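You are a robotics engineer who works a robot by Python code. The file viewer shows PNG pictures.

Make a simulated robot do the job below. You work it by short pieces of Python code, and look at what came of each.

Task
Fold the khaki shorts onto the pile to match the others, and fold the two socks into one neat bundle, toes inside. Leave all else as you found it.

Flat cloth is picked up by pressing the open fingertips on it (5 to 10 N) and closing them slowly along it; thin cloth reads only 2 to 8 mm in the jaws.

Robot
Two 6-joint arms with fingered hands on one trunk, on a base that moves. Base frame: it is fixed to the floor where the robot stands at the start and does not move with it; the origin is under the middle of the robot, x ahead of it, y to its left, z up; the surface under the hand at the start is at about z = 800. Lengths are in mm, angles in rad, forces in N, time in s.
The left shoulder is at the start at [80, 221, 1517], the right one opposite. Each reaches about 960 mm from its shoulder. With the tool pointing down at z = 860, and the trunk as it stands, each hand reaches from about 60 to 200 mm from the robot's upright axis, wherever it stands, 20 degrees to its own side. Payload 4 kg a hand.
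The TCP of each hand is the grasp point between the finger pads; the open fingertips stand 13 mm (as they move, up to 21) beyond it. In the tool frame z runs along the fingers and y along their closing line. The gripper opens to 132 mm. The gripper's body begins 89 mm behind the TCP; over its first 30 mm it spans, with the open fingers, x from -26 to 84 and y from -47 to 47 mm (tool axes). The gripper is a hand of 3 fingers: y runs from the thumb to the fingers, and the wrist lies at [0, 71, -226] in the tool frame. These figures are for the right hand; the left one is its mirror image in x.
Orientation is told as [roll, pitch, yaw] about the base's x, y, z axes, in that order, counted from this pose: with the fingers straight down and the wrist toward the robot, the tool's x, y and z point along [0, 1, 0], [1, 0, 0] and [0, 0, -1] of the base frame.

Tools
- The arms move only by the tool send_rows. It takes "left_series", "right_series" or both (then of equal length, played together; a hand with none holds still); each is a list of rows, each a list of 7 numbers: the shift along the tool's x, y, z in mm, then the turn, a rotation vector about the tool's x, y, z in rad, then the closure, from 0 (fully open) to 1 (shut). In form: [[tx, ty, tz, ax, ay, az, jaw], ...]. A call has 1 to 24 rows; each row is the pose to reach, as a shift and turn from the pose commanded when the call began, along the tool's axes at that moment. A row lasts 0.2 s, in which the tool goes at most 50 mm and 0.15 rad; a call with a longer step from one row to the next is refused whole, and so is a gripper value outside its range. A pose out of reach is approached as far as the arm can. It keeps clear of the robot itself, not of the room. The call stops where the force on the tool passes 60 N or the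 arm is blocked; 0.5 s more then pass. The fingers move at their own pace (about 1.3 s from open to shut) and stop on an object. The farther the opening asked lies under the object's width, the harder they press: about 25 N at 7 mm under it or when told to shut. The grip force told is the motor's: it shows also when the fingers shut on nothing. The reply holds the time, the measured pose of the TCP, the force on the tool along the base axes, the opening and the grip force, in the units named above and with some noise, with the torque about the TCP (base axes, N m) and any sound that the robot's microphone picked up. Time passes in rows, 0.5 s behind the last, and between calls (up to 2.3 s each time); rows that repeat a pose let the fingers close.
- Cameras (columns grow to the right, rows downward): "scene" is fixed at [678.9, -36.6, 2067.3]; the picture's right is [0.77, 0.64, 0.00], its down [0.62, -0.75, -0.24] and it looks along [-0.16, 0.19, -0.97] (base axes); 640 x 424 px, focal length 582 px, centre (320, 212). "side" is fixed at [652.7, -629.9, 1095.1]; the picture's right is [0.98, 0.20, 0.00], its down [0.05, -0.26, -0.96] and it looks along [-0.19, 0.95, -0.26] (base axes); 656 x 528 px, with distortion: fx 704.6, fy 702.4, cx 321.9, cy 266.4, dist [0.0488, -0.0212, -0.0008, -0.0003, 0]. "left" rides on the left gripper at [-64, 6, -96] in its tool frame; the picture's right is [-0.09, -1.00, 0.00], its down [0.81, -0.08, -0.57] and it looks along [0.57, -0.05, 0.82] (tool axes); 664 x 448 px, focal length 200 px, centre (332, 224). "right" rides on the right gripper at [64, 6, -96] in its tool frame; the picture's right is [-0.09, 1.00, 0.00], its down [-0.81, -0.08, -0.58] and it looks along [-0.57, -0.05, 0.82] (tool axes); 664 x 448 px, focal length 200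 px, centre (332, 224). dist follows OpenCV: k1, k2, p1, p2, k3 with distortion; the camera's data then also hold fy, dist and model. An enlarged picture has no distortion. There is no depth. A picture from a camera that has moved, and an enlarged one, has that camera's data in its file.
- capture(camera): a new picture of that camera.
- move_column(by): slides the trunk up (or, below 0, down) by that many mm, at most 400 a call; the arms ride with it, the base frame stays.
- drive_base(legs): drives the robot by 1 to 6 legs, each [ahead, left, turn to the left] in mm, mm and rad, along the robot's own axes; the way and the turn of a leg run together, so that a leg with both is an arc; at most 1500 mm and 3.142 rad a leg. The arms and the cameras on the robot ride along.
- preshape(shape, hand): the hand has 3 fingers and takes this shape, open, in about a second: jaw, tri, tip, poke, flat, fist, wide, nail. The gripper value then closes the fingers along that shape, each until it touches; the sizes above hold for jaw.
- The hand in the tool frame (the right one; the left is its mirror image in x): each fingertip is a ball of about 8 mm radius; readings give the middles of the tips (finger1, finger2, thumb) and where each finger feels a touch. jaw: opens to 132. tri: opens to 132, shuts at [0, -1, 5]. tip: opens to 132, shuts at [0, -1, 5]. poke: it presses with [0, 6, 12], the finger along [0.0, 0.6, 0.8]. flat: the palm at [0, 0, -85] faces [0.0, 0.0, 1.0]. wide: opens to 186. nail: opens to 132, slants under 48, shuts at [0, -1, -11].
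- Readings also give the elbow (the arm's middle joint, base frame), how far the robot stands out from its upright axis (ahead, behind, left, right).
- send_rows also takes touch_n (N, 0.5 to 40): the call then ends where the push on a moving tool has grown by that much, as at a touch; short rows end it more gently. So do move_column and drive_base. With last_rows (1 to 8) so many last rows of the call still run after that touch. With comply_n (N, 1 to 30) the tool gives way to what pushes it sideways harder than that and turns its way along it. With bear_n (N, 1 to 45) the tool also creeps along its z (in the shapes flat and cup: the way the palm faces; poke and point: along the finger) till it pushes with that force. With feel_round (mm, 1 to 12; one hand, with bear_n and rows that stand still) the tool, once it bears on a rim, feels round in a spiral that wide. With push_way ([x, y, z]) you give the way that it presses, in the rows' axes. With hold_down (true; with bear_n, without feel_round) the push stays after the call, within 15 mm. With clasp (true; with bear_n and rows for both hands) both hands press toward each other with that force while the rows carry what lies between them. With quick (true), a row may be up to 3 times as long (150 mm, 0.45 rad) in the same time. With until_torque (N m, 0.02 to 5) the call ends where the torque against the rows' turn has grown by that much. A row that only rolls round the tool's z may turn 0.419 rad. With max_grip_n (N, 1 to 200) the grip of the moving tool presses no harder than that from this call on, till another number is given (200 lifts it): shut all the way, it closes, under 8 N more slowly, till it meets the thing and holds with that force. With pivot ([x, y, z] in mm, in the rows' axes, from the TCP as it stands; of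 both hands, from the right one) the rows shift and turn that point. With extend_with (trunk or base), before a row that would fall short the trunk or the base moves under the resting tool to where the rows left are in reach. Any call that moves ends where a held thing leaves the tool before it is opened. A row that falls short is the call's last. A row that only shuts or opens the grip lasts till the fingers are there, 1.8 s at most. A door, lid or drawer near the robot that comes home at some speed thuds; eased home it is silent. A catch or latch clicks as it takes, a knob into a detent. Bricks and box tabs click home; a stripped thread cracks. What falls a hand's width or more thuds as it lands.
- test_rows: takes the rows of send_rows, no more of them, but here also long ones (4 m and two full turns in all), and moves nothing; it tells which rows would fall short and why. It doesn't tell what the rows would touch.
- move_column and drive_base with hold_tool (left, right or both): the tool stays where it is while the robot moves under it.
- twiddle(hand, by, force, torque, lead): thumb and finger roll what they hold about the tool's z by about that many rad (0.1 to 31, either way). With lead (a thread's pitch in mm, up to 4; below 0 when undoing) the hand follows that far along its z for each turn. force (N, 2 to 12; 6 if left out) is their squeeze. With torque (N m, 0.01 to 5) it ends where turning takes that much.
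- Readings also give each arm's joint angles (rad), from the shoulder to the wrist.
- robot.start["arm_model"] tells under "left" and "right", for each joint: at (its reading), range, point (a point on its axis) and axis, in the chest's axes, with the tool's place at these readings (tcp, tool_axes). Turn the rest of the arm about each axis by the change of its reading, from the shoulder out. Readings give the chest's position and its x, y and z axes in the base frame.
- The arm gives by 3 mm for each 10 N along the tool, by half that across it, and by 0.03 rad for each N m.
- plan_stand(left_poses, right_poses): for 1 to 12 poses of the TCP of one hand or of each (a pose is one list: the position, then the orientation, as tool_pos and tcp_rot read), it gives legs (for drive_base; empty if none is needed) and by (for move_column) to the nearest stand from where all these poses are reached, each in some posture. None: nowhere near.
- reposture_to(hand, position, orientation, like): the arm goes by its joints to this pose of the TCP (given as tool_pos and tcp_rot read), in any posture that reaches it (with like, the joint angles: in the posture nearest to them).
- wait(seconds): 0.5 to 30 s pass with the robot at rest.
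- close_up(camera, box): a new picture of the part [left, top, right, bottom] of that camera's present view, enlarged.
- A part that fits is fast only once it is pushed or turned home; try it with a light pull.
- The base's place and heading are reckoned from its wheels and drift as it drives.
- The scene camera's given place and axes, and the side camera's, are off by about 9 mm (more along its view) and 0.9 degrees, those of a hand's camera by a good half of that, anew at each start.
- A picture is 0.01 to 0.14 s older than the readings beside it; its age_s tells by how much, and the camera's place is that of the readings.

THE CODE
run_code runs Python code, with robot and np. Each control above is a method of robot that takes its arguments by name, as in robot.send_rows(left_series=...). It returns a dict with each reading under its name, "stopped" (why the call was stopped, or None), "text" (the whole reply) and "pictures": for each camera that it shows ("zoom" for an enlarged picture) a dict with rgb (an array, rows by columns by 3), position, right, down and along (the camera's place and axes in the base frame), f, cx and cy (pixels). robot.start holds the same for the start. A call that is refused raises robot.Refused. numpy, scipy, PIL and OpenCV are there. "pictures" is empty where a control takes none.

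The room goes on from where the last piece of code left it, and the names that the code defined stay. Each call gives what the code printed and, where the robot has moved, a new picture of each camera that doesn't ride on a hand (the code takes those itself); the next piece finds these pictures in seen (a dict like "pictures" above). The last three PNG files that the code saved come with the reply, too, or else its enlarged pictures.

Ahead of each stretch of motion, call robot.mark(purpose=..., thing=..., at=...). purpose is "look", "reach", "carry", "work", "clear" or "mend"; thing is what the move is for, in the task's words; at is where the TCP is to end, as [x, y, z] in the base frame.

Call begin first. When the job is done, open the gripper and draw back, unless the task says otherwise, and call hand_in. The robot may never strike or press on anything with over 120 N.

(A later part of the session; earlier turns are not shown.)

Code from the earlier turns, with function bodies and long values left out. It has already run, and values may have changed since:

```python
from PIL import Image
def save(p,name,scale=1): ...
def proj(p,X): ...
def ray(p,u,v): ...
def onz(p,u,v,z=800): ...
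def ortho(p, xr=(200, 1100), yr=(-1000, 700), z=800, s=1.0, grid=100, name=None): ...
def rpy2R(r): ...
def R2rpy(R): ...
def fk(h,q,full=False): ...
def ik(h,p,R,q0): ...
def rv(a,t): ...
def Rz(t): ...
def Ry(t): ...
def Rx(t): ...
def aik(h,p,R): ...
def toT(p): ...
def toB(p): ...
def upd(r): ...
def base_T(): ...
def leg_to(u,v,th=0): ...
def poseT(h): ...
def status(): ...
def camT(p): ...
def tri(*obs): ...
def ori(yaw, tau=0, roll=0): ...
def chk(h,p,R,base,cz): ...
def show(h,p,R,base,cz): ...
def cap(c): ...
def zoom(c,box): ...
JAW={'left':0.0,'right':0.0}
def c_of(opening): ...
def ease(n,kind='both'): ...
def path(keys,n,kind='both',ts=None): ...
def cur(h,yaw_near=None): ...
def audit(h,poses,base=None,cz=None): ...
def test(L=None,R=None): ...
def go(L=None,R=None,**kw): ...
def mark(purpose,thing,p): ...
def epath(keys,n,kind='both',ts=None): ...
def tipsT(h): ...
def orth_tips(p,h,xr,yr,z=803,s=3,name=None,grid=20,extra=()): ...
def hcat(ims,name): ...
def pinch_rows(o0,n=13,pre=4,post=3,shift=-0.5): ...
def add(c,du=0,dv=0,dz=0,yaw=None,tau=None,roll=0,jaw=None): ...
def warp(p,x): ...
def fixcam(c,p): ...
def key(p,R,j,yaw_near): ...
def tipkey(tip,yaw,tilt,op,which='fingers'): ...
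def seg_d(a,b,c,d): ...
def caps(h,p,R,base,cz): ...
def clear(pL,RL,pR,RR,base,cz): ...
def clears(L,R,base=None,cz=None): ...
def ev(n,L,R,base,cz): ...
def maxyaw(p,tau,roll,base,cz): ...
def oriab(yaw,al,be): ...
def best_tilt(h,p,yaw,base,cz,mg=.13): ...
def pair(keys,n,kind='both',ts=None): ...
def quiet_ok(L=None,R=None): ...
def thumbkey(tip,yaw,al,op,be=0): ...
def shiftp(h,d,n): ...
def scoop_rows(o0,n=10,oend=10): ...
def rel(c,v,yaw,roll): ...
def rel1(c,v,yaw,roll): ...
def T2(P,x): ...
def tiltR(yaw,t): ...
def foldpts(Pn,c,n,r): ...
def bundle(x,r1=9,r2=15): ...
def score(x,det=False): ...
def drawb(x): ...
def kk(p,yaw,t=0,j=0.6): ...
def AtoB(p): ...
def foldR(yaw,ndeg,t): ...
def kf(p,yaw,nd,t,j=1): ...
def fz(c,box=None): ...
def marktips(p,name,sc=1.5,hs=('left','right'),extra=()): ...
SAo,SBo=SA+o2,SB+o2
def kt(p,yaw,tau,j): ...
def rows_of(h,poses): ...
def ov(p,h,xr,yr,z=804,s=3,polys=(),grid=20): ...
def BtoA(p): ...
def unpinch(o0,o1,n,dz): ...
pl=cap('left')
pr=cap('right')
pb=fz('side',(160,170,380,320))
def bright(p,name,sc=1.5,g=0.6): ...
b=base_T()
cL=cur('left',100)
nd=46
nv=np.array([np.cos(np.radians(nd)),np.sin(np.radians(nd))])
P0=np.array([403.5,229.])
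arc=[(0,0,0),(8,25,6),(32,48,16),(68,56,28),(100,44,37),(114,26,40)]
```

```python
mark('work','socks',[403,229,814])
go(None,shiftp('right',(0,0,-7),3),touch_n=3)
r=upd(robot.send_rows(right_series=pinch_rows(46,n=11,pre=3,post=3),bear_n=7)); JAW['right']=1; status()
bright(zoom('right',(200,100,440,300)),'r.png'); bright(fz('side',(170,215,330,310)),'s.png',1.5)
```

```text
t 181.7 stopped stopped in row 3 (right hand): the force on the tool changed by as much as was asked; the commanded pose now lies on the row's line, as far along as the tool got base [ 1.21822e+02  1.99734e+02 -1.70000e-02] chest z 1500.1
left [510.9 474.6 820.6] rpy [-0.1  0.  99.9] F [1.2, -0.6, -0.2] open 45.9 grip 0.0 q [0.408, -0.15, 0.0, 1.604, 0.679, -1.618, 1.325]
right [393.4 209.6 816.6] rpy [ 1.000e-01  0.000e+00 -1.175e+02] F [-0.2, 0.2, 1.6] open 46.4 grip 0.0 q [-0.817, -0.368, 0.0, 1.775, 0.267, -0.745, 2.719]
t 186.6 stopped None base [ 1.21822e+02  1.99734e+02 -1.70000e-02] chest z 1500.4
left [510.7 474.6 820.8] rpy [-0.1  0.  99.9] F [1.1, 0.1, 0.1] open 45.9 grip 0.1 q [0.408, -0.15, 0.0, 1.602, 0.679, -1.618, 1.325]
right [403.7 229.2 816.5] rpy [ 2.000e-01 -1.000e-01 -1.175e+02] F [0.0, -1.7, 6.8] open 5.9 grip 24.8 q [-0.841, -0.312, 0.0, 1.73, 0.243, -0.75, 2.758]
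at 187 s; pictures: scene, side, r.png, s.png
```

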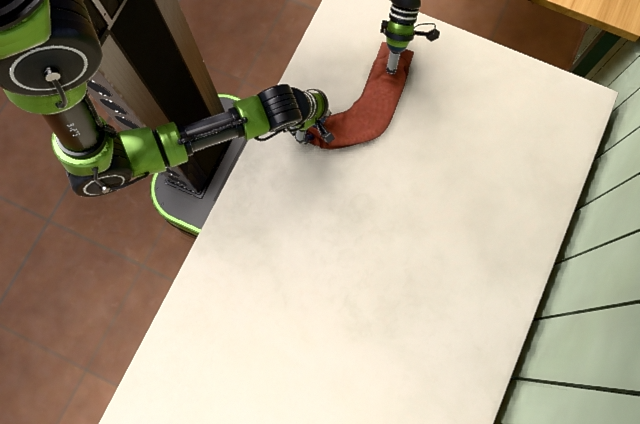

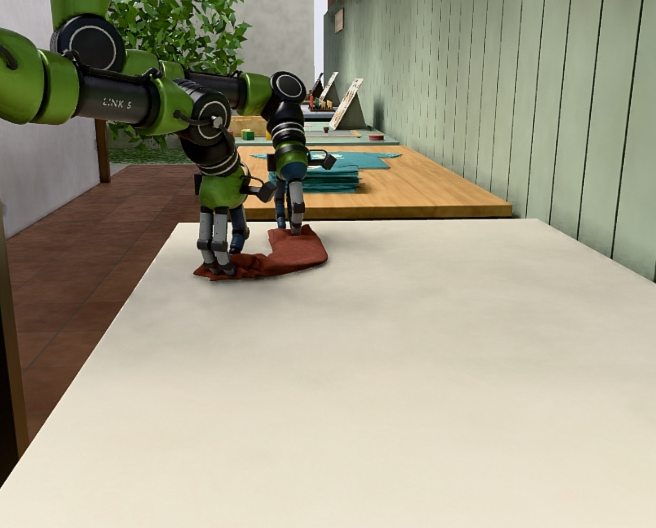

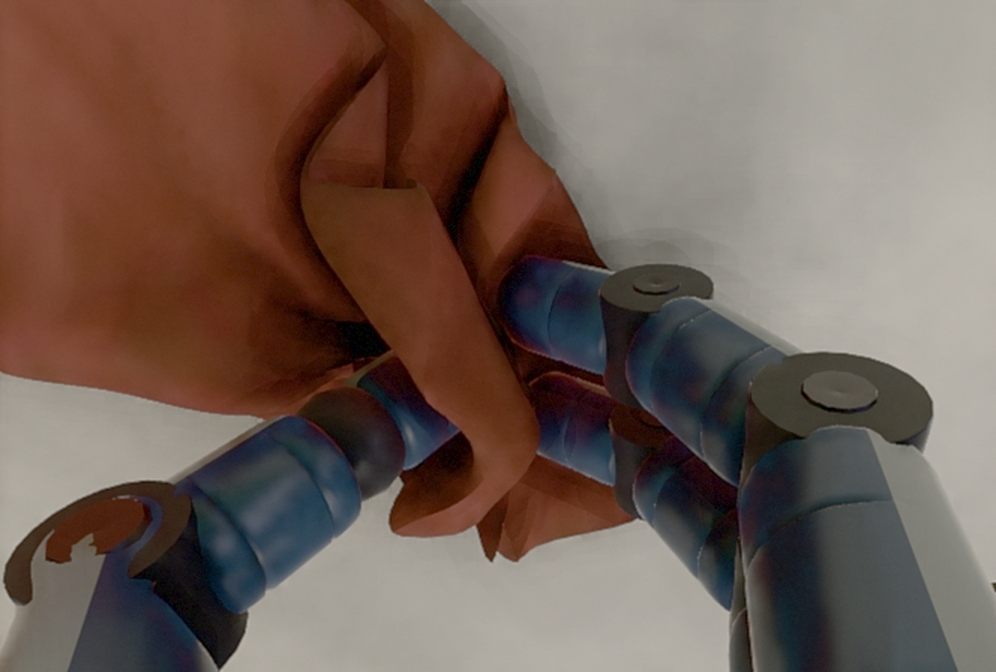

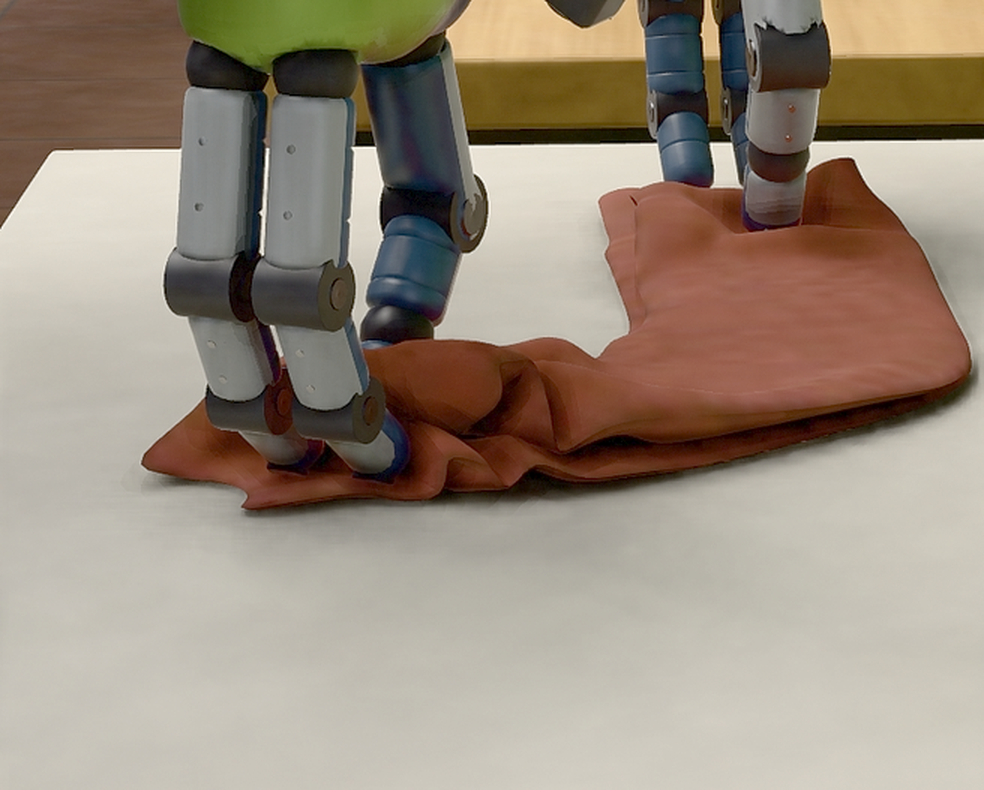

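```python
status()
cR=cur('right',-118)
Rp=epath([cR,kf([*(P0+3*nv),828],-117.5,nd,2),kf([*(P0+8*nv),843],-117.5,nd,6)],4)
mark('work','socks',Rp[-1][0]); go(None,Rp)
bright(zoom('right',(180,80,460,320)),'r.png'); bright(fz('side',(170,205,340,310)),'s.png',1.5)
```

```text
t 186.6 stopped None base [ 1.21822e+02  1.99734e+02 -1.70000e-02] chest z 1500.4
left [510.7 474.6 820.8] rpy [-0.1  0.  99.9] F [1.1, 0.1, 0.1] open 45.9 grip 0.1 q [0.408, -0.15, 0.0, 1.602, 0.679, -1.618, 1.325]
right [403.7 229.2 816.5] rpy [ 2.000e-01 -1.000e-01 -1.175e+02] F [0.0, -1.7, 6.8] open 5.9 grip 24.8 q [-0.841, -0.312, 0.0, 1.73, 0.243, -0.75, 2.758]
t 188.8 stopped None base [ 1.21822e+02  1.99734e+02 -1.70000e-02] chest z 1500.4
left [511.1 474.7 820.6] rpy [-0.1  0.  99.9] F [-0.9, -0.1, -0.1] open 45.9 grip 0.1 q [0.408, -0.15, 0.0, 1.604, 0.679, -1.618, 1.325]
right [408.4 233.7 840. ] rpy [  -1.9   -5.7 -117.5] F [0.4, -0.2, 0.3] open 5.9 grip 25.1 q [-0.836, -0.253, 0.0, 1.768, 0.215, -0.949, 2.81]
at 190 s; pictures: scene, side, r.png, s.png
```

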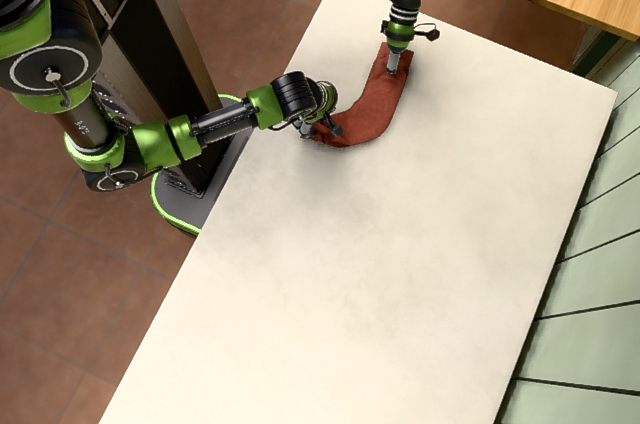

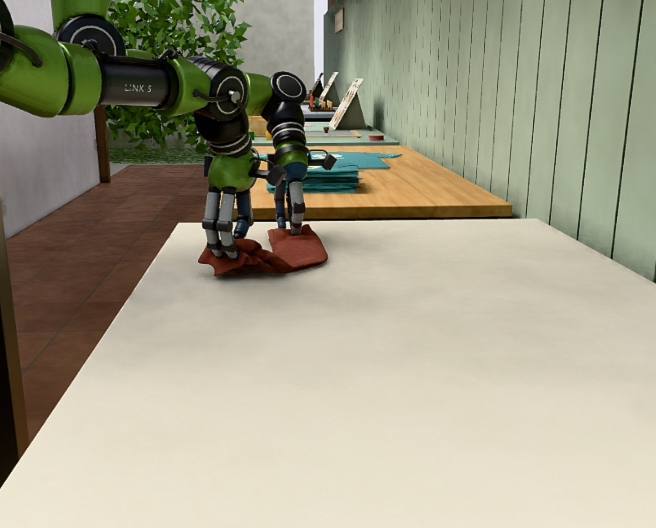

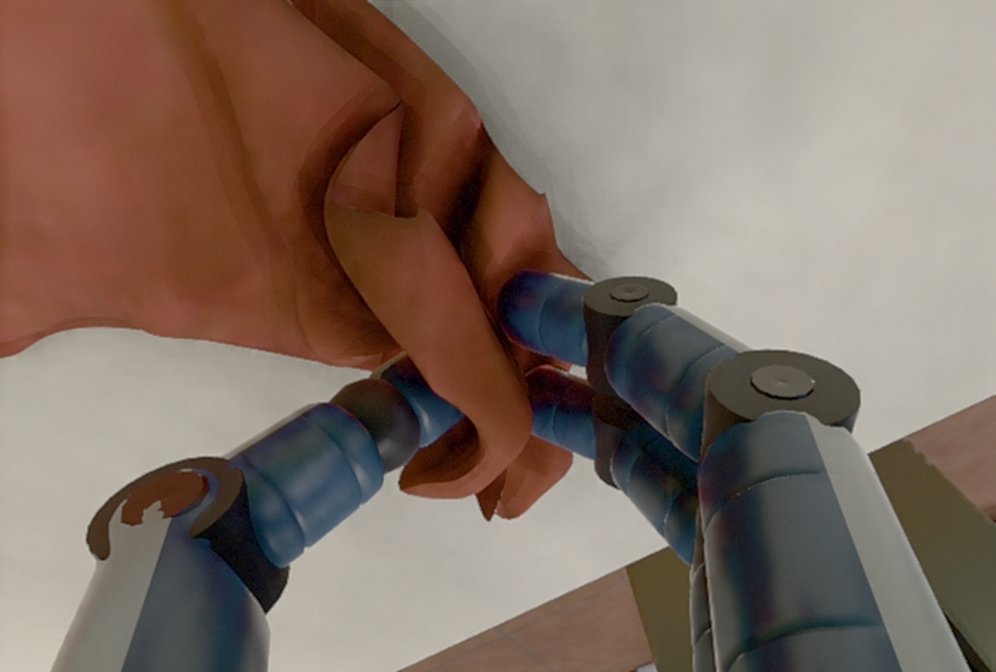

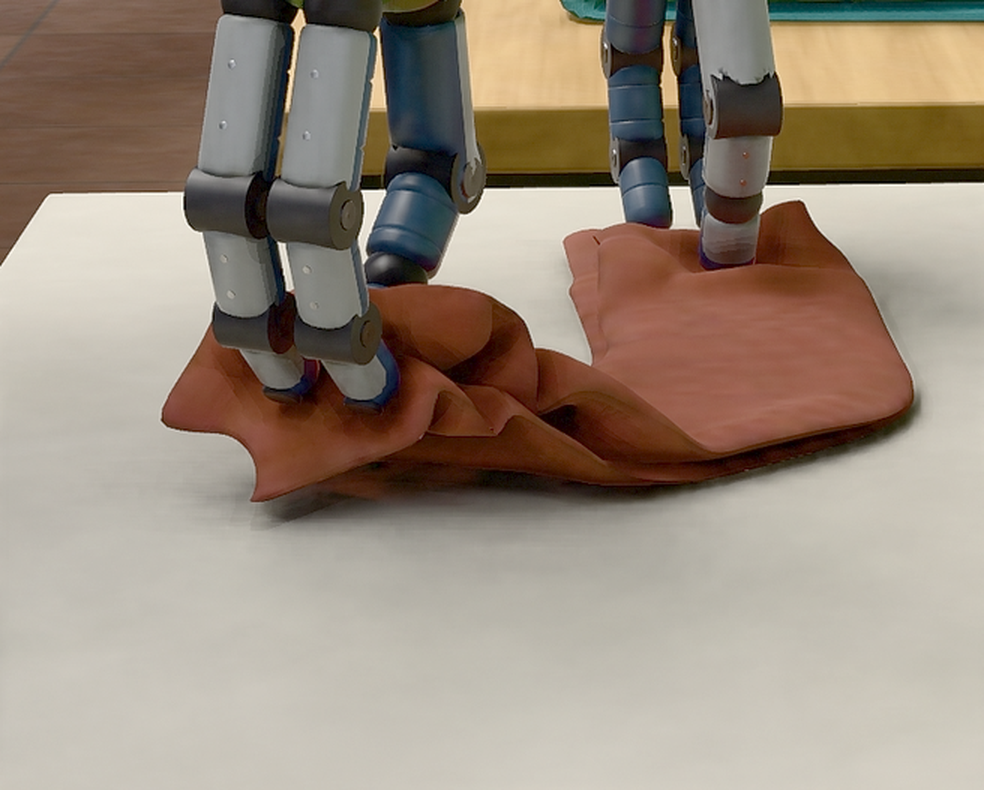

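```python
cR=cur('right',-118); cL=cur('left',100)
arc=[(28,58,15),(65,73,27),(102,58,36)]
Rp=epath([cR]+[kf([*(P0+x*nv),813+h],-117.5,nd,t) for x,h,t in arc],9)
Lp=path([cL,(510,480,850,100,0,0,c_of(46)),(506,535,880,97,0,0,c_of(44))],9,'both',ts=[0,3,8])
audit('left',Lp);audit('right',Rp);clears(Lp,Rp)
ok,t=quiet_ok(Lp,Rp); print(t[:100])
if ok:
    mark('work','socks',Rp[-1][0]); go(Lp,Rp)
    bright(fz('side',(190,170,370,310)),'s.png',1.5)
    pa=fz('scene',(250,20,490,180)); ov(pa,None,(340,620),(160,560),z=808,s=2.4,polys=[SAo],grid=50).save('a.png')
    pl=cap('left');pr=cap('right'); hcat([bright(pl,None,1.2),bright(pr,None,1.2)],'h.png')
```

```text
left margins [0.37, 0.35, 0.32, 0.29, 0.26, 0.22, 0.17, 0.13, 0.11] maxD 552 step 16.0 0.015
right margins [0.18, 0.16, 0.14, 0.12, 0.11, 0.1, 0.1, 0.1, 0.1] maxD 648 step 16.4 0.072
clear [140, 128, 113, 98, 87, 80, 74, 70, 70]
every row is in reach
left fingertips at the last pose, as now bent (base frame): [[346.0, 683.0, 87
t 193.4 stopped None base [ 1.21822e+02  1.99734e+02 -1.70000e-02] chest z 1499.9
left [505.6 535.9 878.9] rpy [-0.2  0.2 97. ] F [-0.2, -0.1, 0.0] open 43.5 grip 0.2 q [0.576, -0.103, 0.0, 1.733, 0.661, -1.892, 1.26]
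right [473.7 301.9 871.7] rpy [ -11.5  -34.5 -114. ] F [-0.3, 0.0, 0.0] open 5.9 grip 24.9 q [-0.827, 0.342, 0.0, 1.148, 0.18, -1.44, 2.906]
at 193 s; pictures: scene, side, s.png, a.png, h.png
```

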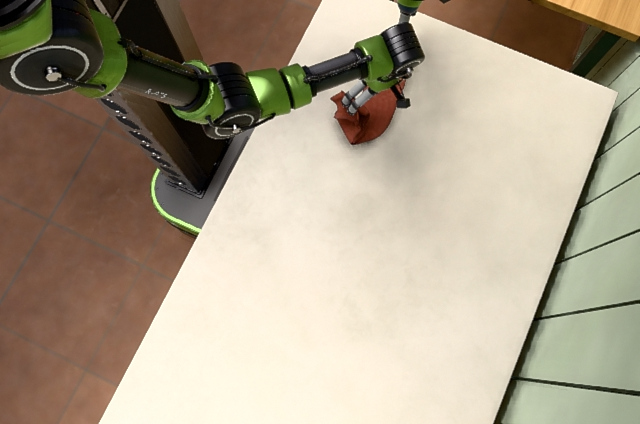

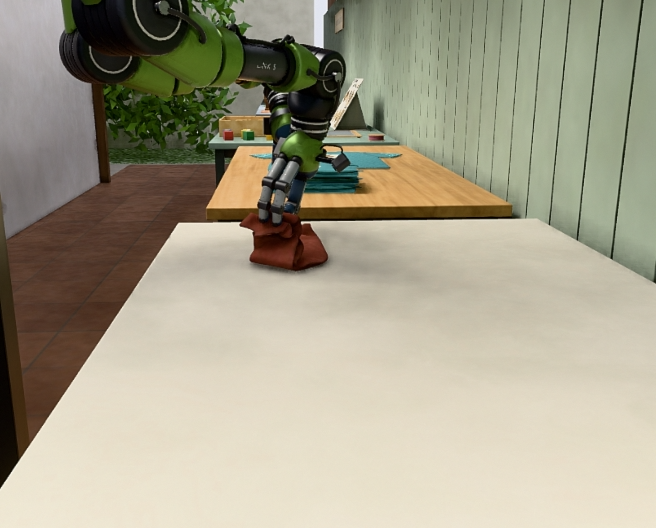

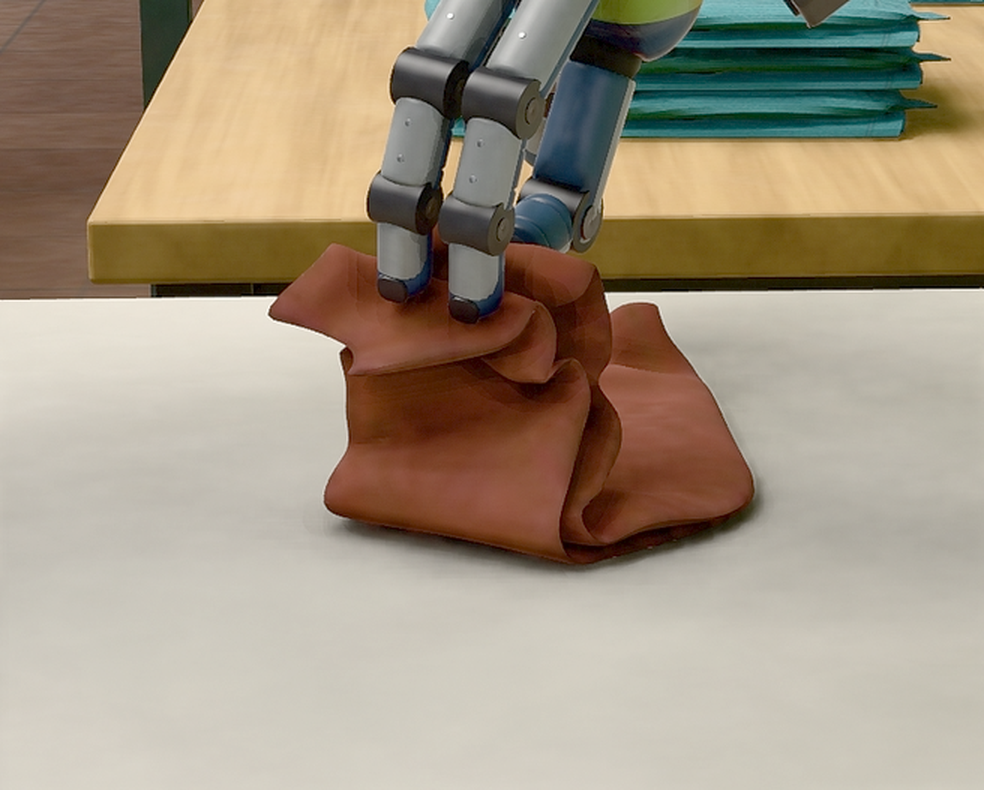

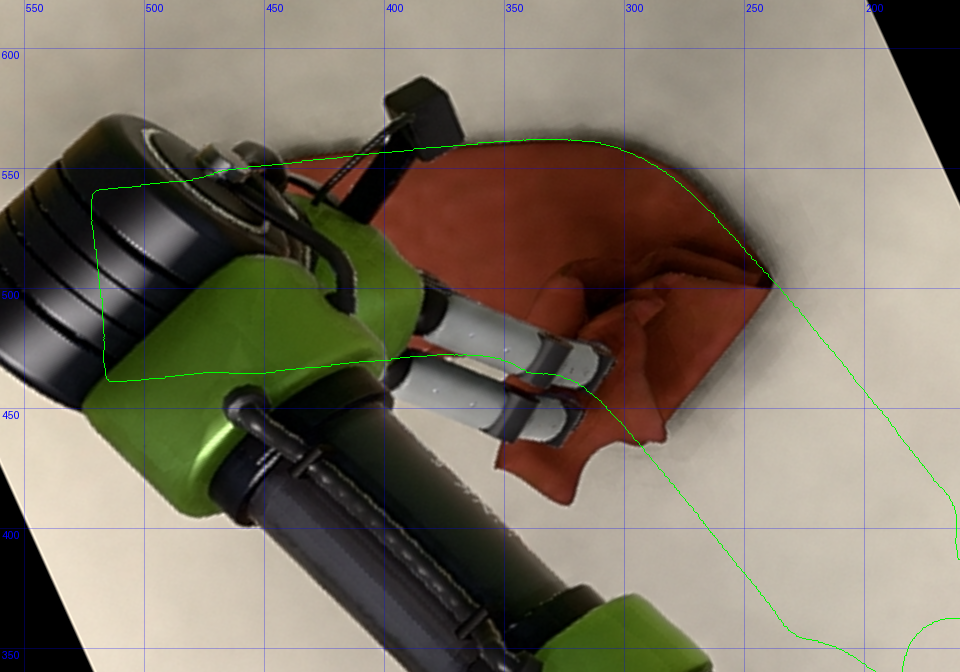

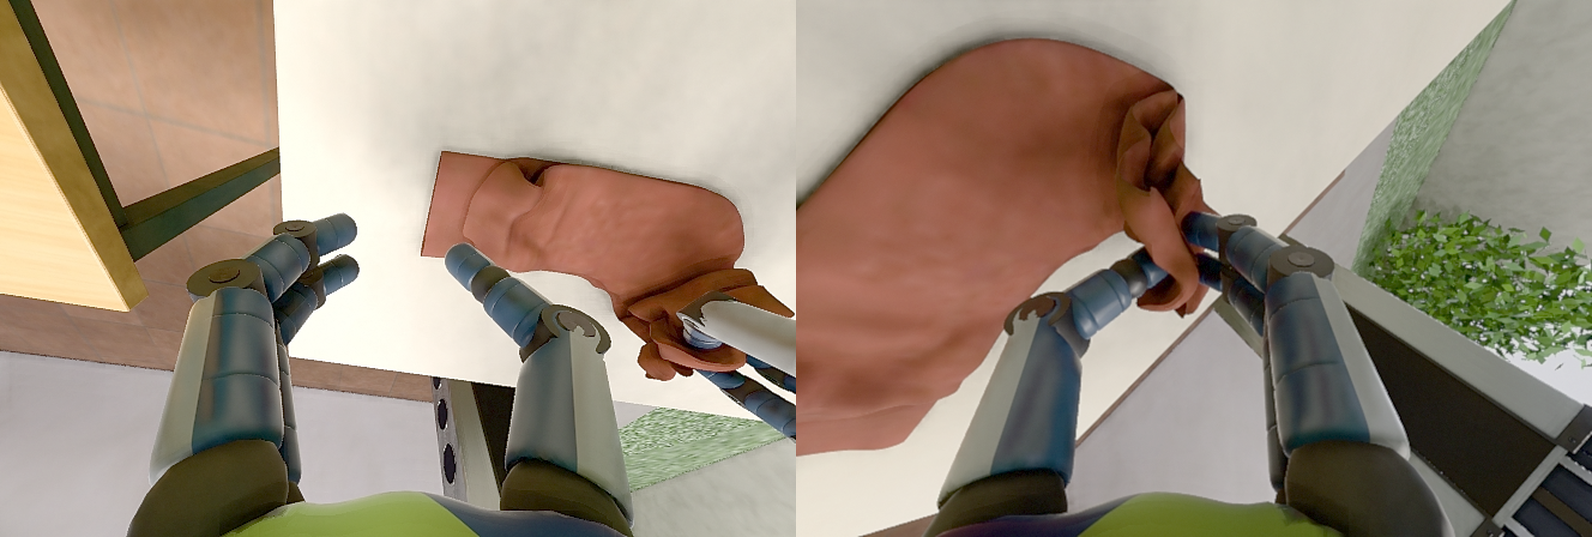

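```python
cR=cur('right',-118)
Rp=epath([cR,kf([489,314,856],-118.5,nd,39),kf([498,321,837],-119,nd,41)],5)
audit('right',Rp); ok,t=quiet_ok(None,Rp); print(t[:100]); ev('end',cur('left',97),kf([498,321,837],-119,nd,41),base_T(),1500)
if ok:
    mark('work','socks',Rp[-1][0]); go(None,Rp)
    bright(fz('side',(220,190,360,300)),'s.png',1.5)
    pa=fz('scene',(250,20,490,180)); ov(pa,None,(380,600),(200,440),z=815,s=4,polys=[SAo],grid=50).save('a.png')
    hcat([bright(zoom('left',(430,130,664,340)),None,1.2),bright(zoom('right',(150,30,450,300)),None,1.2)],'h.png')
```

```text
right margins [0.1, 0.1, 0.1, 0.11, 0.12] maxD 712 step 11.8 0.025
every row is in reach
right fingertips at the last pose, as now bent (base frame): [[405.0, 429.0, 8
end | L m0.11 D527 q[ 0.59 -0.09  1.72  0.66 -1.89  1.25] | R m0.12 D712 q[-0.82  0.64  0.52  0.18 -1.2   2.88] | clr 53
t 195.1 stopped None base [ 1.21822e+02  1.99734e+02 -1.70000e-02] chest z 1499.9
left [505.8 535.6 879. ] rpy [-0.2  0.1 97. ] F [-0.3, 0.5, -0.6] open 43.5 grip 0.1 q [0.574, -0.103, 0.0, 1.735, 0.661, -1.89, 1.26]
right [499.4 321.9 835.4] rpy [ -12.6  -39.2 -114.4] F [-0.3, 0.6, 0.1] open 5.9 grip 24.7 q [-0.824, 0.606, 0.0, 0.585, 0.176, -1.223, 2.885]
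at 196 s; pictures: scene, side, s.png, a.png, h.png
```

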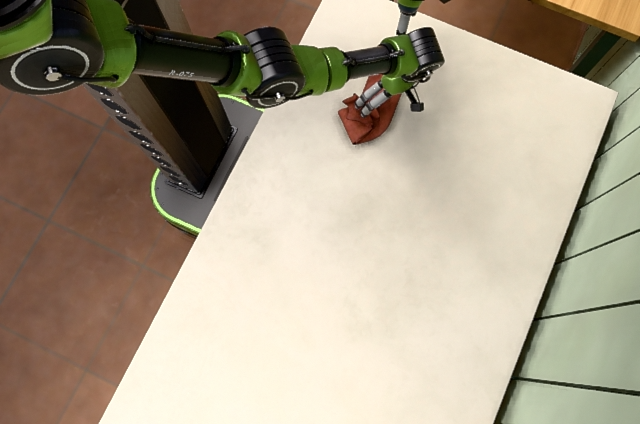

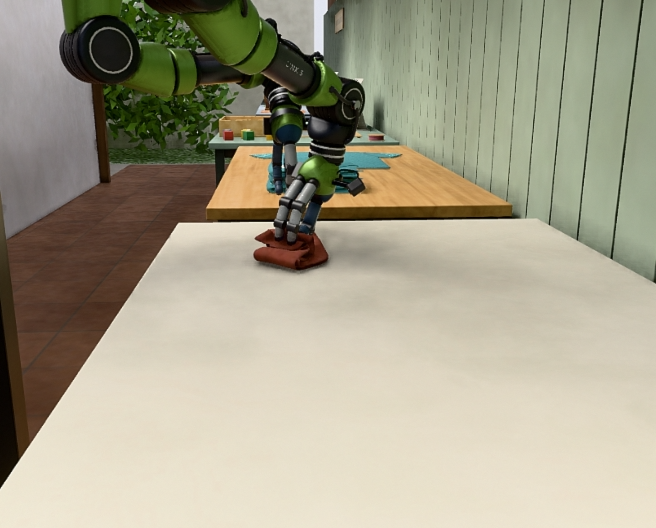

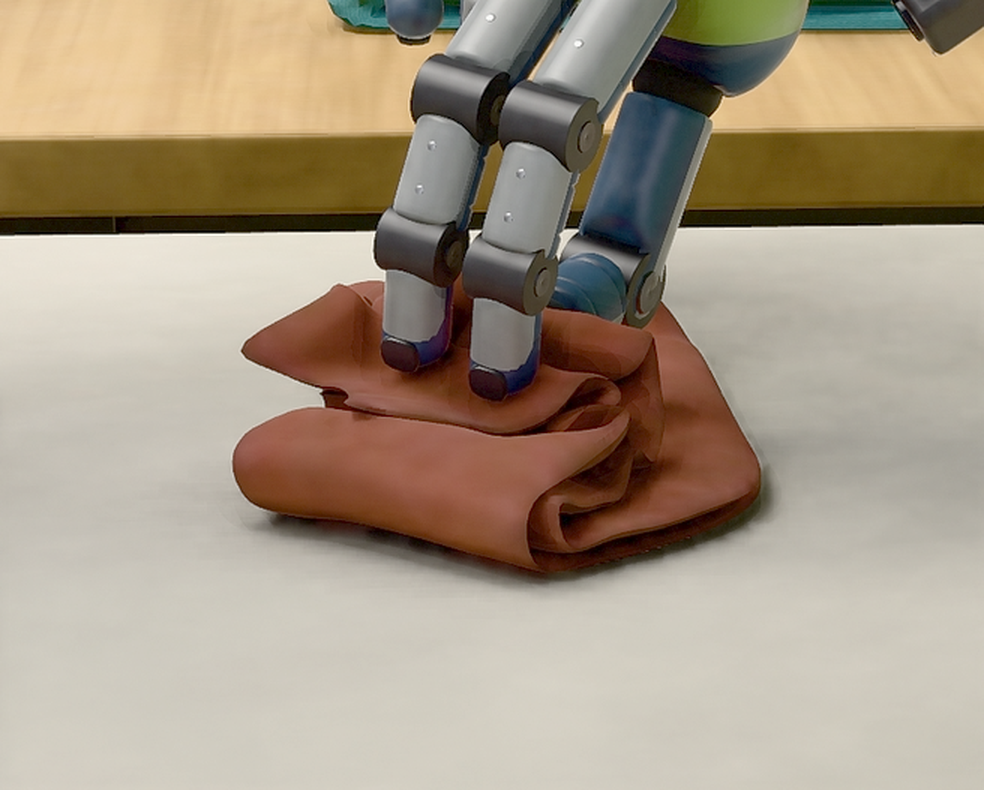

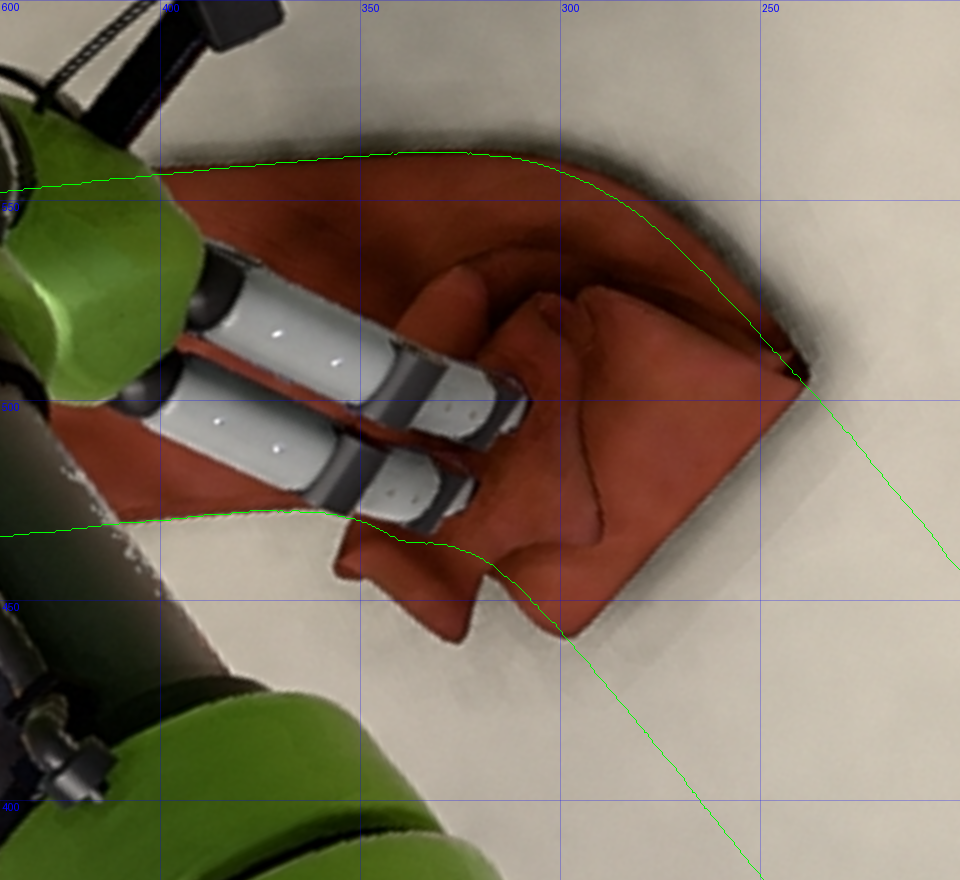

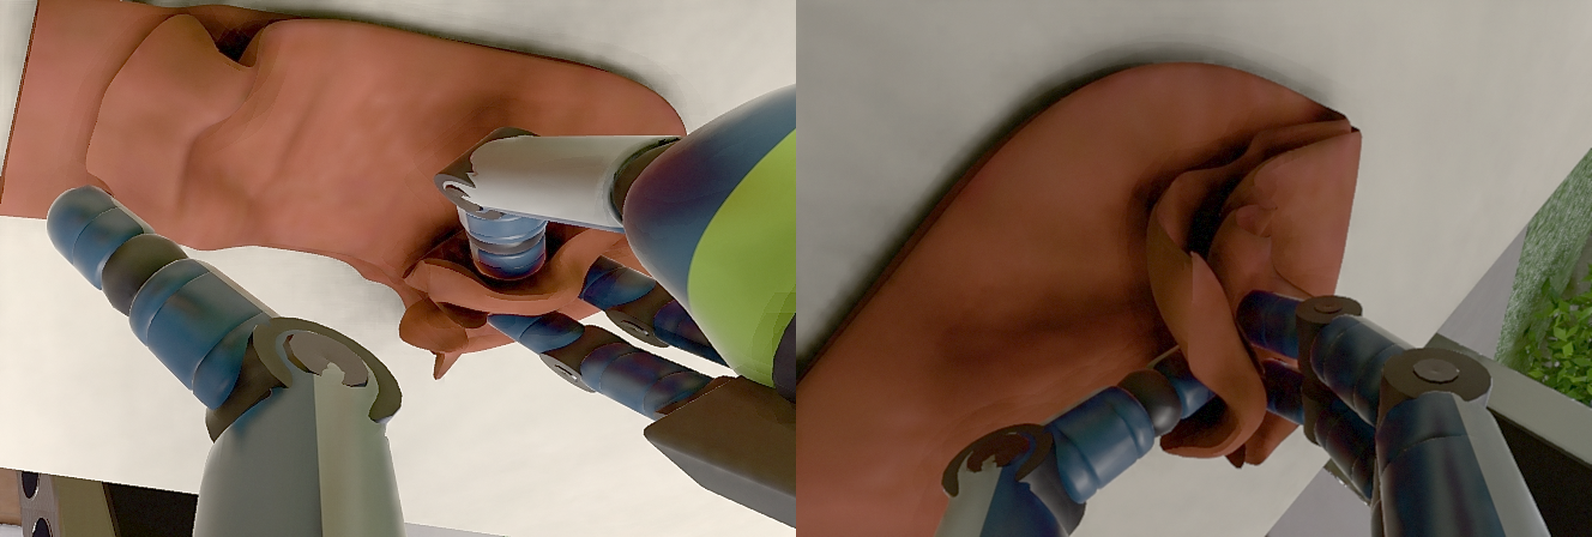

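```python
cR=cur('right',-118); pR,RR=poseT('right')
Rn=Rz(np.radians(12))@foldR(-119,nd,34)
kn=key(np.array([513.,318,836]),Rn,1,-110)
ev('n',cur('left',97),kn,base_T(),1500)
Rp=epath([cR,kn],4); ok,t=quiet_ok(None,Rp); print(t[:100])
if ok:
    mark('work','socks',Rp[-1][0]); go(None,Rp)
    bright(fz('side',(220,190,360,300)),'s.png',1.5)
    pa=fz('scene',(250,20,490,180)); ov(pa,None,(380,600),(200,440),z=830,s=4,polys=[SAo],grid=50).save('a.png')
    hcat([bright(zoom('left',(430,130,664,340)),None,1.2),bright(zoom('right',(150,30,450,300)),None,1.2)],'h.png')
```

```text
n | L m0.11 D526 q[ 0.58 -0.09  1.72  0.66 -1.89  1.25] | R m0.33 D693 q[-0.83  0.52  0.76  0.19 -1.24  2.67] | clr 54
every row is in reach
right fingertips at the last pose, as now bent (base frame): [[421.0, 431.0, 8
t 196.8 stopped None base [ 1.21822e+02  1.99734e+02 -1.70000e-02] chest z 1499.9
left [505.8 535.7 878.9] rpy [-0.2  0.1 97. ] F [-0.5, -0.5, 0.5] open 43.5 grip 0.1 q [0.574, -0.103, 0.0, 1.733, 0.661, -1.89, 1.26]
right [511.6 318.7 836.9] rpy [  -9.9  -32.7 -104.4] F [0.0, 1.3, 0.0] open 5.9 grip 25.4 q [-0.827, 0.489, 0.0, 0.824, 0.19, -1.262, 2.684]
at 197 s; pictures: scene, side, s.png, a.png, h.png
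```

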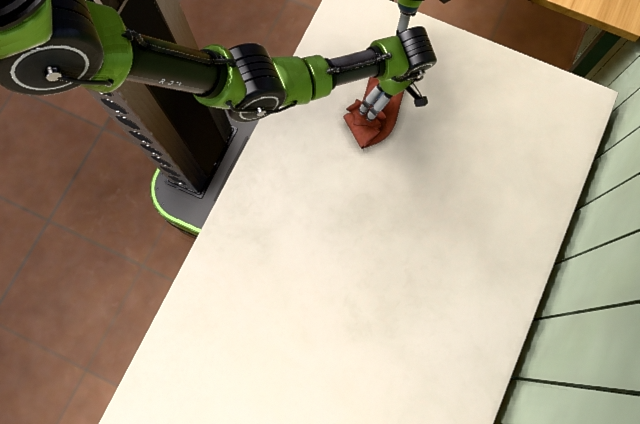

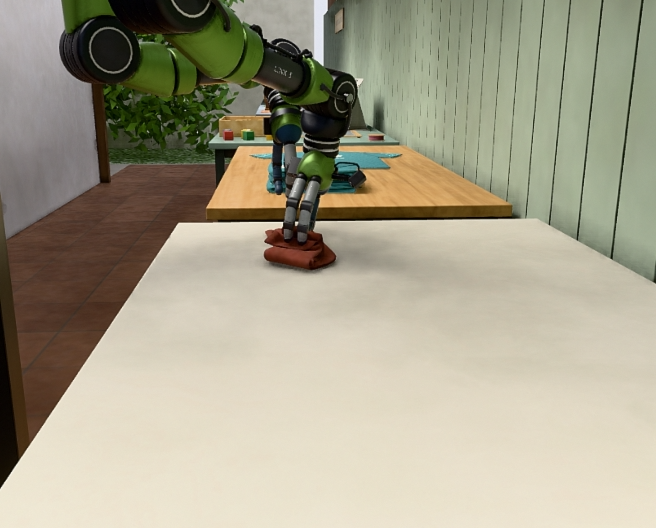

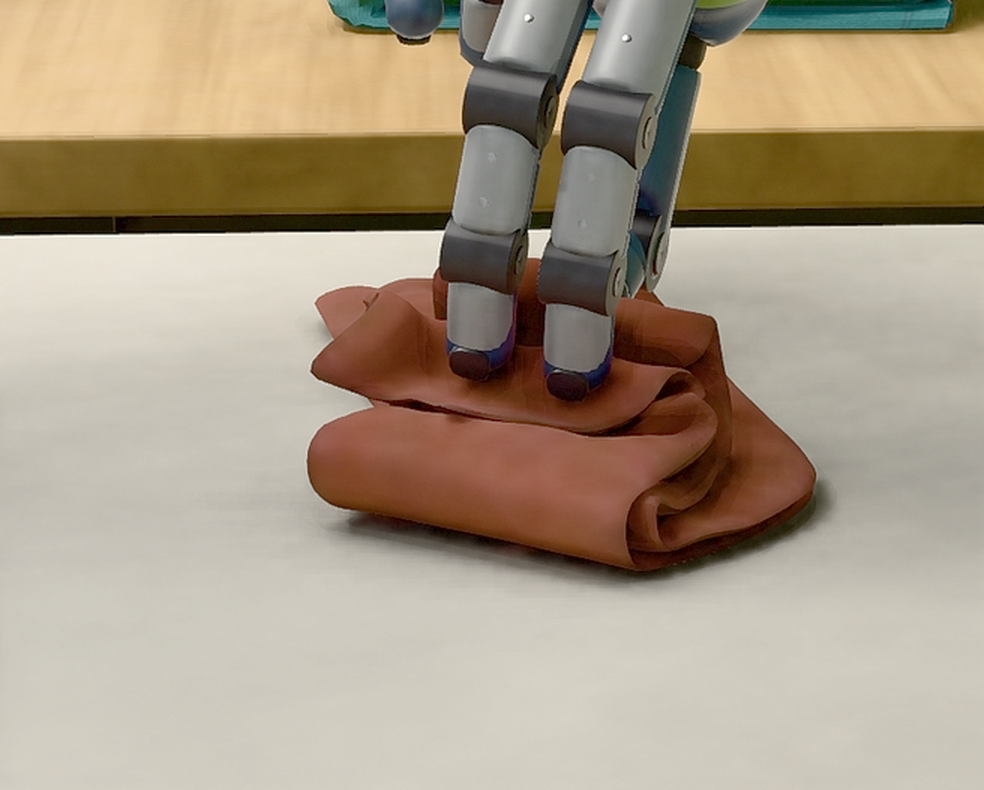

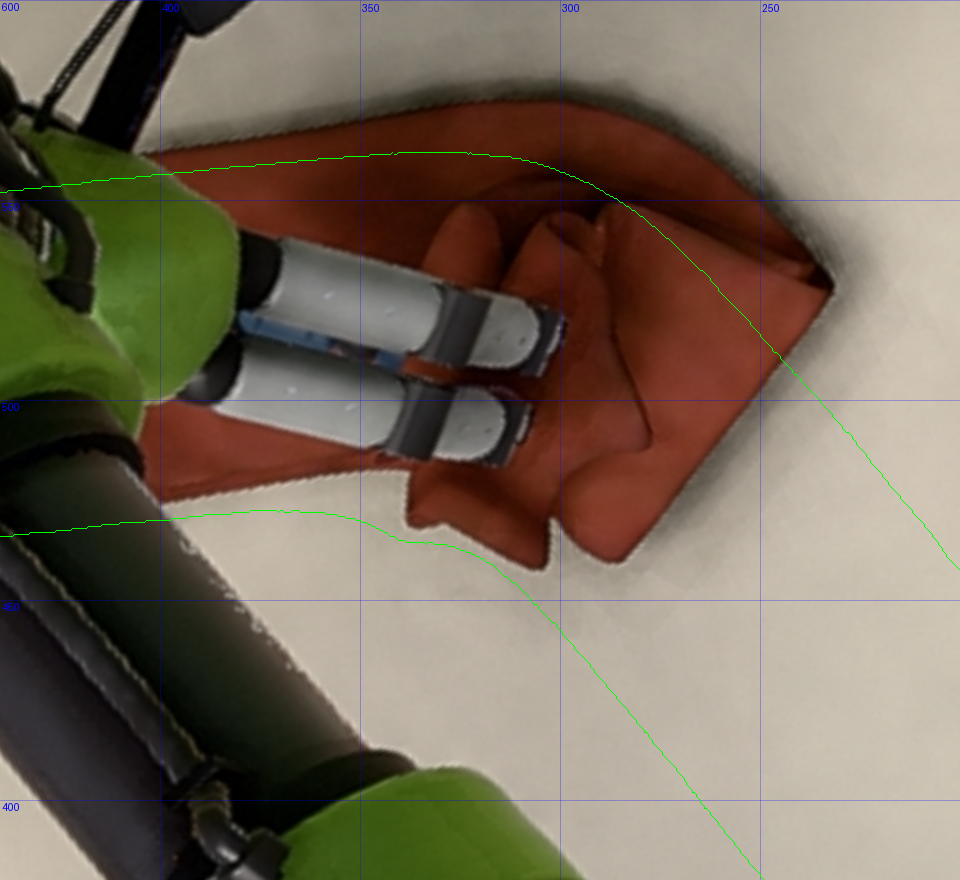

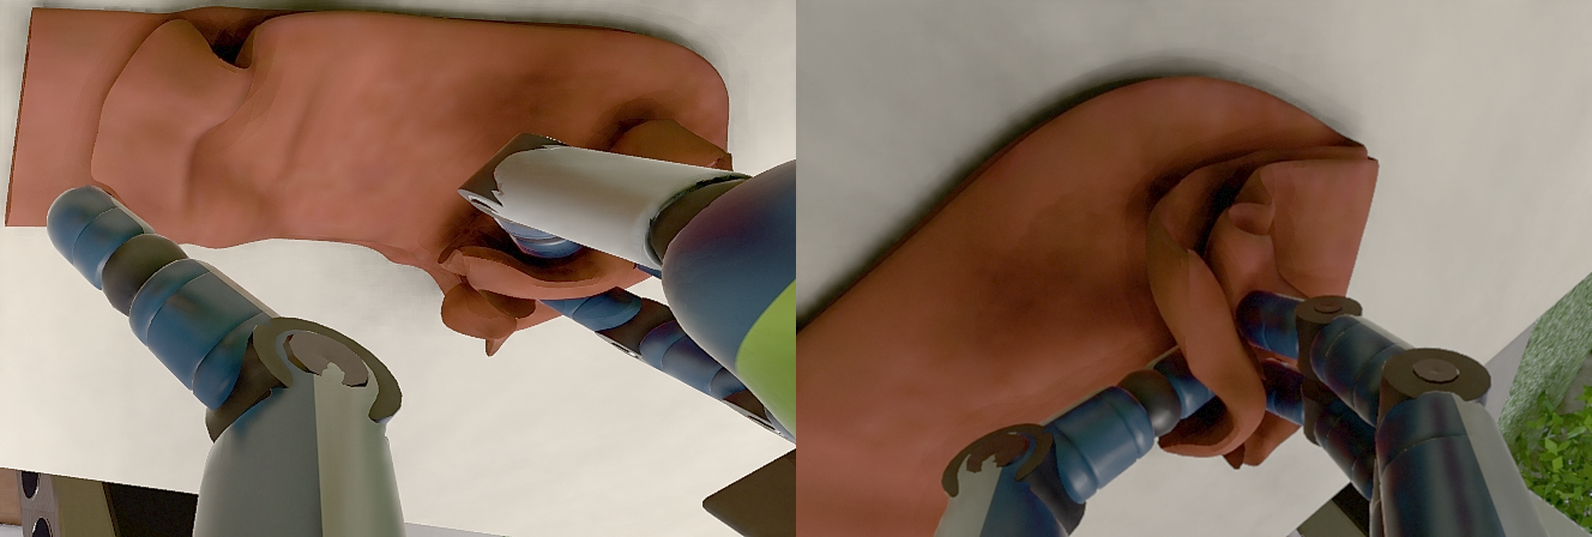

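```python
pR,RR=poseT('right'); cR=cur('right',-105)
ftip=pR+RR@np.array([0,8+3,5]); print('finger tip',ftip)
def fk_(ftip,R,op): return key(np.array(ftip)-R@np.array([0,op/2+8,5]),R,c_of(op),-105)
def Rt(yaw,t): return tiltR(yaw,-t)
ks=[cR,fk_(ftip+[0,0,2],Rt(-106,27),22),fk_(ftip+[0,1,5],Rt(-106,17),45),fk_(ftip+[0,2,8],Rt(-106,12),66)]
Rp=path(ks,7,'lin',ts=[0,2.5,5,7])
for p,R,j in Rp:
    o=132*(1-j); print(np.round(p),round(j,2),'thumb',np.round(p+R@[0,-max(o,6)/2-9.5,4]),'fing',np.round(p+R@[0,max(o,6)/2+8,5]))
audit('right',Rp); ev('e',cur('left',97),ks[-1],base_T(),1500)
ok,t=quiet_ok(None,Rp); print(t[:100])
if ok:
    mark('clear','socks',Rp[-1][0]); go(None,Rp)
    bright(fz('side',(220,190,360,300)),'s.png',1.5)
    pa=fz('scene',(250,20,490,180)); ov(pa,None,(400,620),(200,440),z=825,s=4,grid=50).save('a.png')
    hcat([bright(zoom('left',(430,130,664,340)),None,1.2),bright(zoom('right',(180,30,480,300)),None,1.2)],'h.png')
```

```text
finger tip [507.83095668 307.36167984 838.70120174]
[512. 321. 837.] 0.93 thumb [514. 331. 826.] fing [508. 308. 839.]
[513. 324. 837.] 0.87 thumb [517. 338. 824.] fing [508. 308. 840.]
[514. 328. 837.] 0.8 thumb [519. 346. 823.] fing [508. 307. 841.]
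[515. 333. 838.] 0.73 thumb [522. 356. 824.] fing [508. 308. 843.]
[516. 338. 840.] 0.66 thumb [524. 366. 826.] fing [508. 308. 844.]
[518. 343. 841.] 0.58 thumb [527. 377. 828.] fing [508. 309. 845.]
[519. 349. 843.] 0.5 thumb [530. 388. 830.] fing [508. 309. 847.]
right margins [0.31, 0.31, 0.32, 0.34, 0.37, 0.38, 0.39] maxD 680 step 6.2 0.093
e | L m0.11 D526 q[ 0.58 -0.09  1.72  0.66 -1.89  1.25] | R m0.39 D633 q[-0.85  0.27  1.21  0.24 -1.04  2.61] | clr 52
every row is in reach
right fingertips at the last pose, as now bent (base frame): [[421.0, 463.0, 8
t 198.7 stopped None base [ 1.21822e+02  1.99734e+02 -1.70000e-02] chest z 1499.9
left [505.9 535.8 878.9] rpy [-0.2  0.1 97. ] F [0.2, 0.8, -0.5] open 43.5 grip 0.0 q [0.574, -0.103, 0.0, 1.733, 0.661, -1.89, 1.26]
right [519.9 348.7 842.8] rpy [-1.000e-01 -1.210e+01 -1.058e+02] F [0.7, -1.4, 0.0] open 64.7 grip 0.0 q [-0.848, 0.251, 0.0, 1.232, 0.243, -1.052, 2.608]
at 199 s; pictures: scene, side, s.png, a.png, h.png
```

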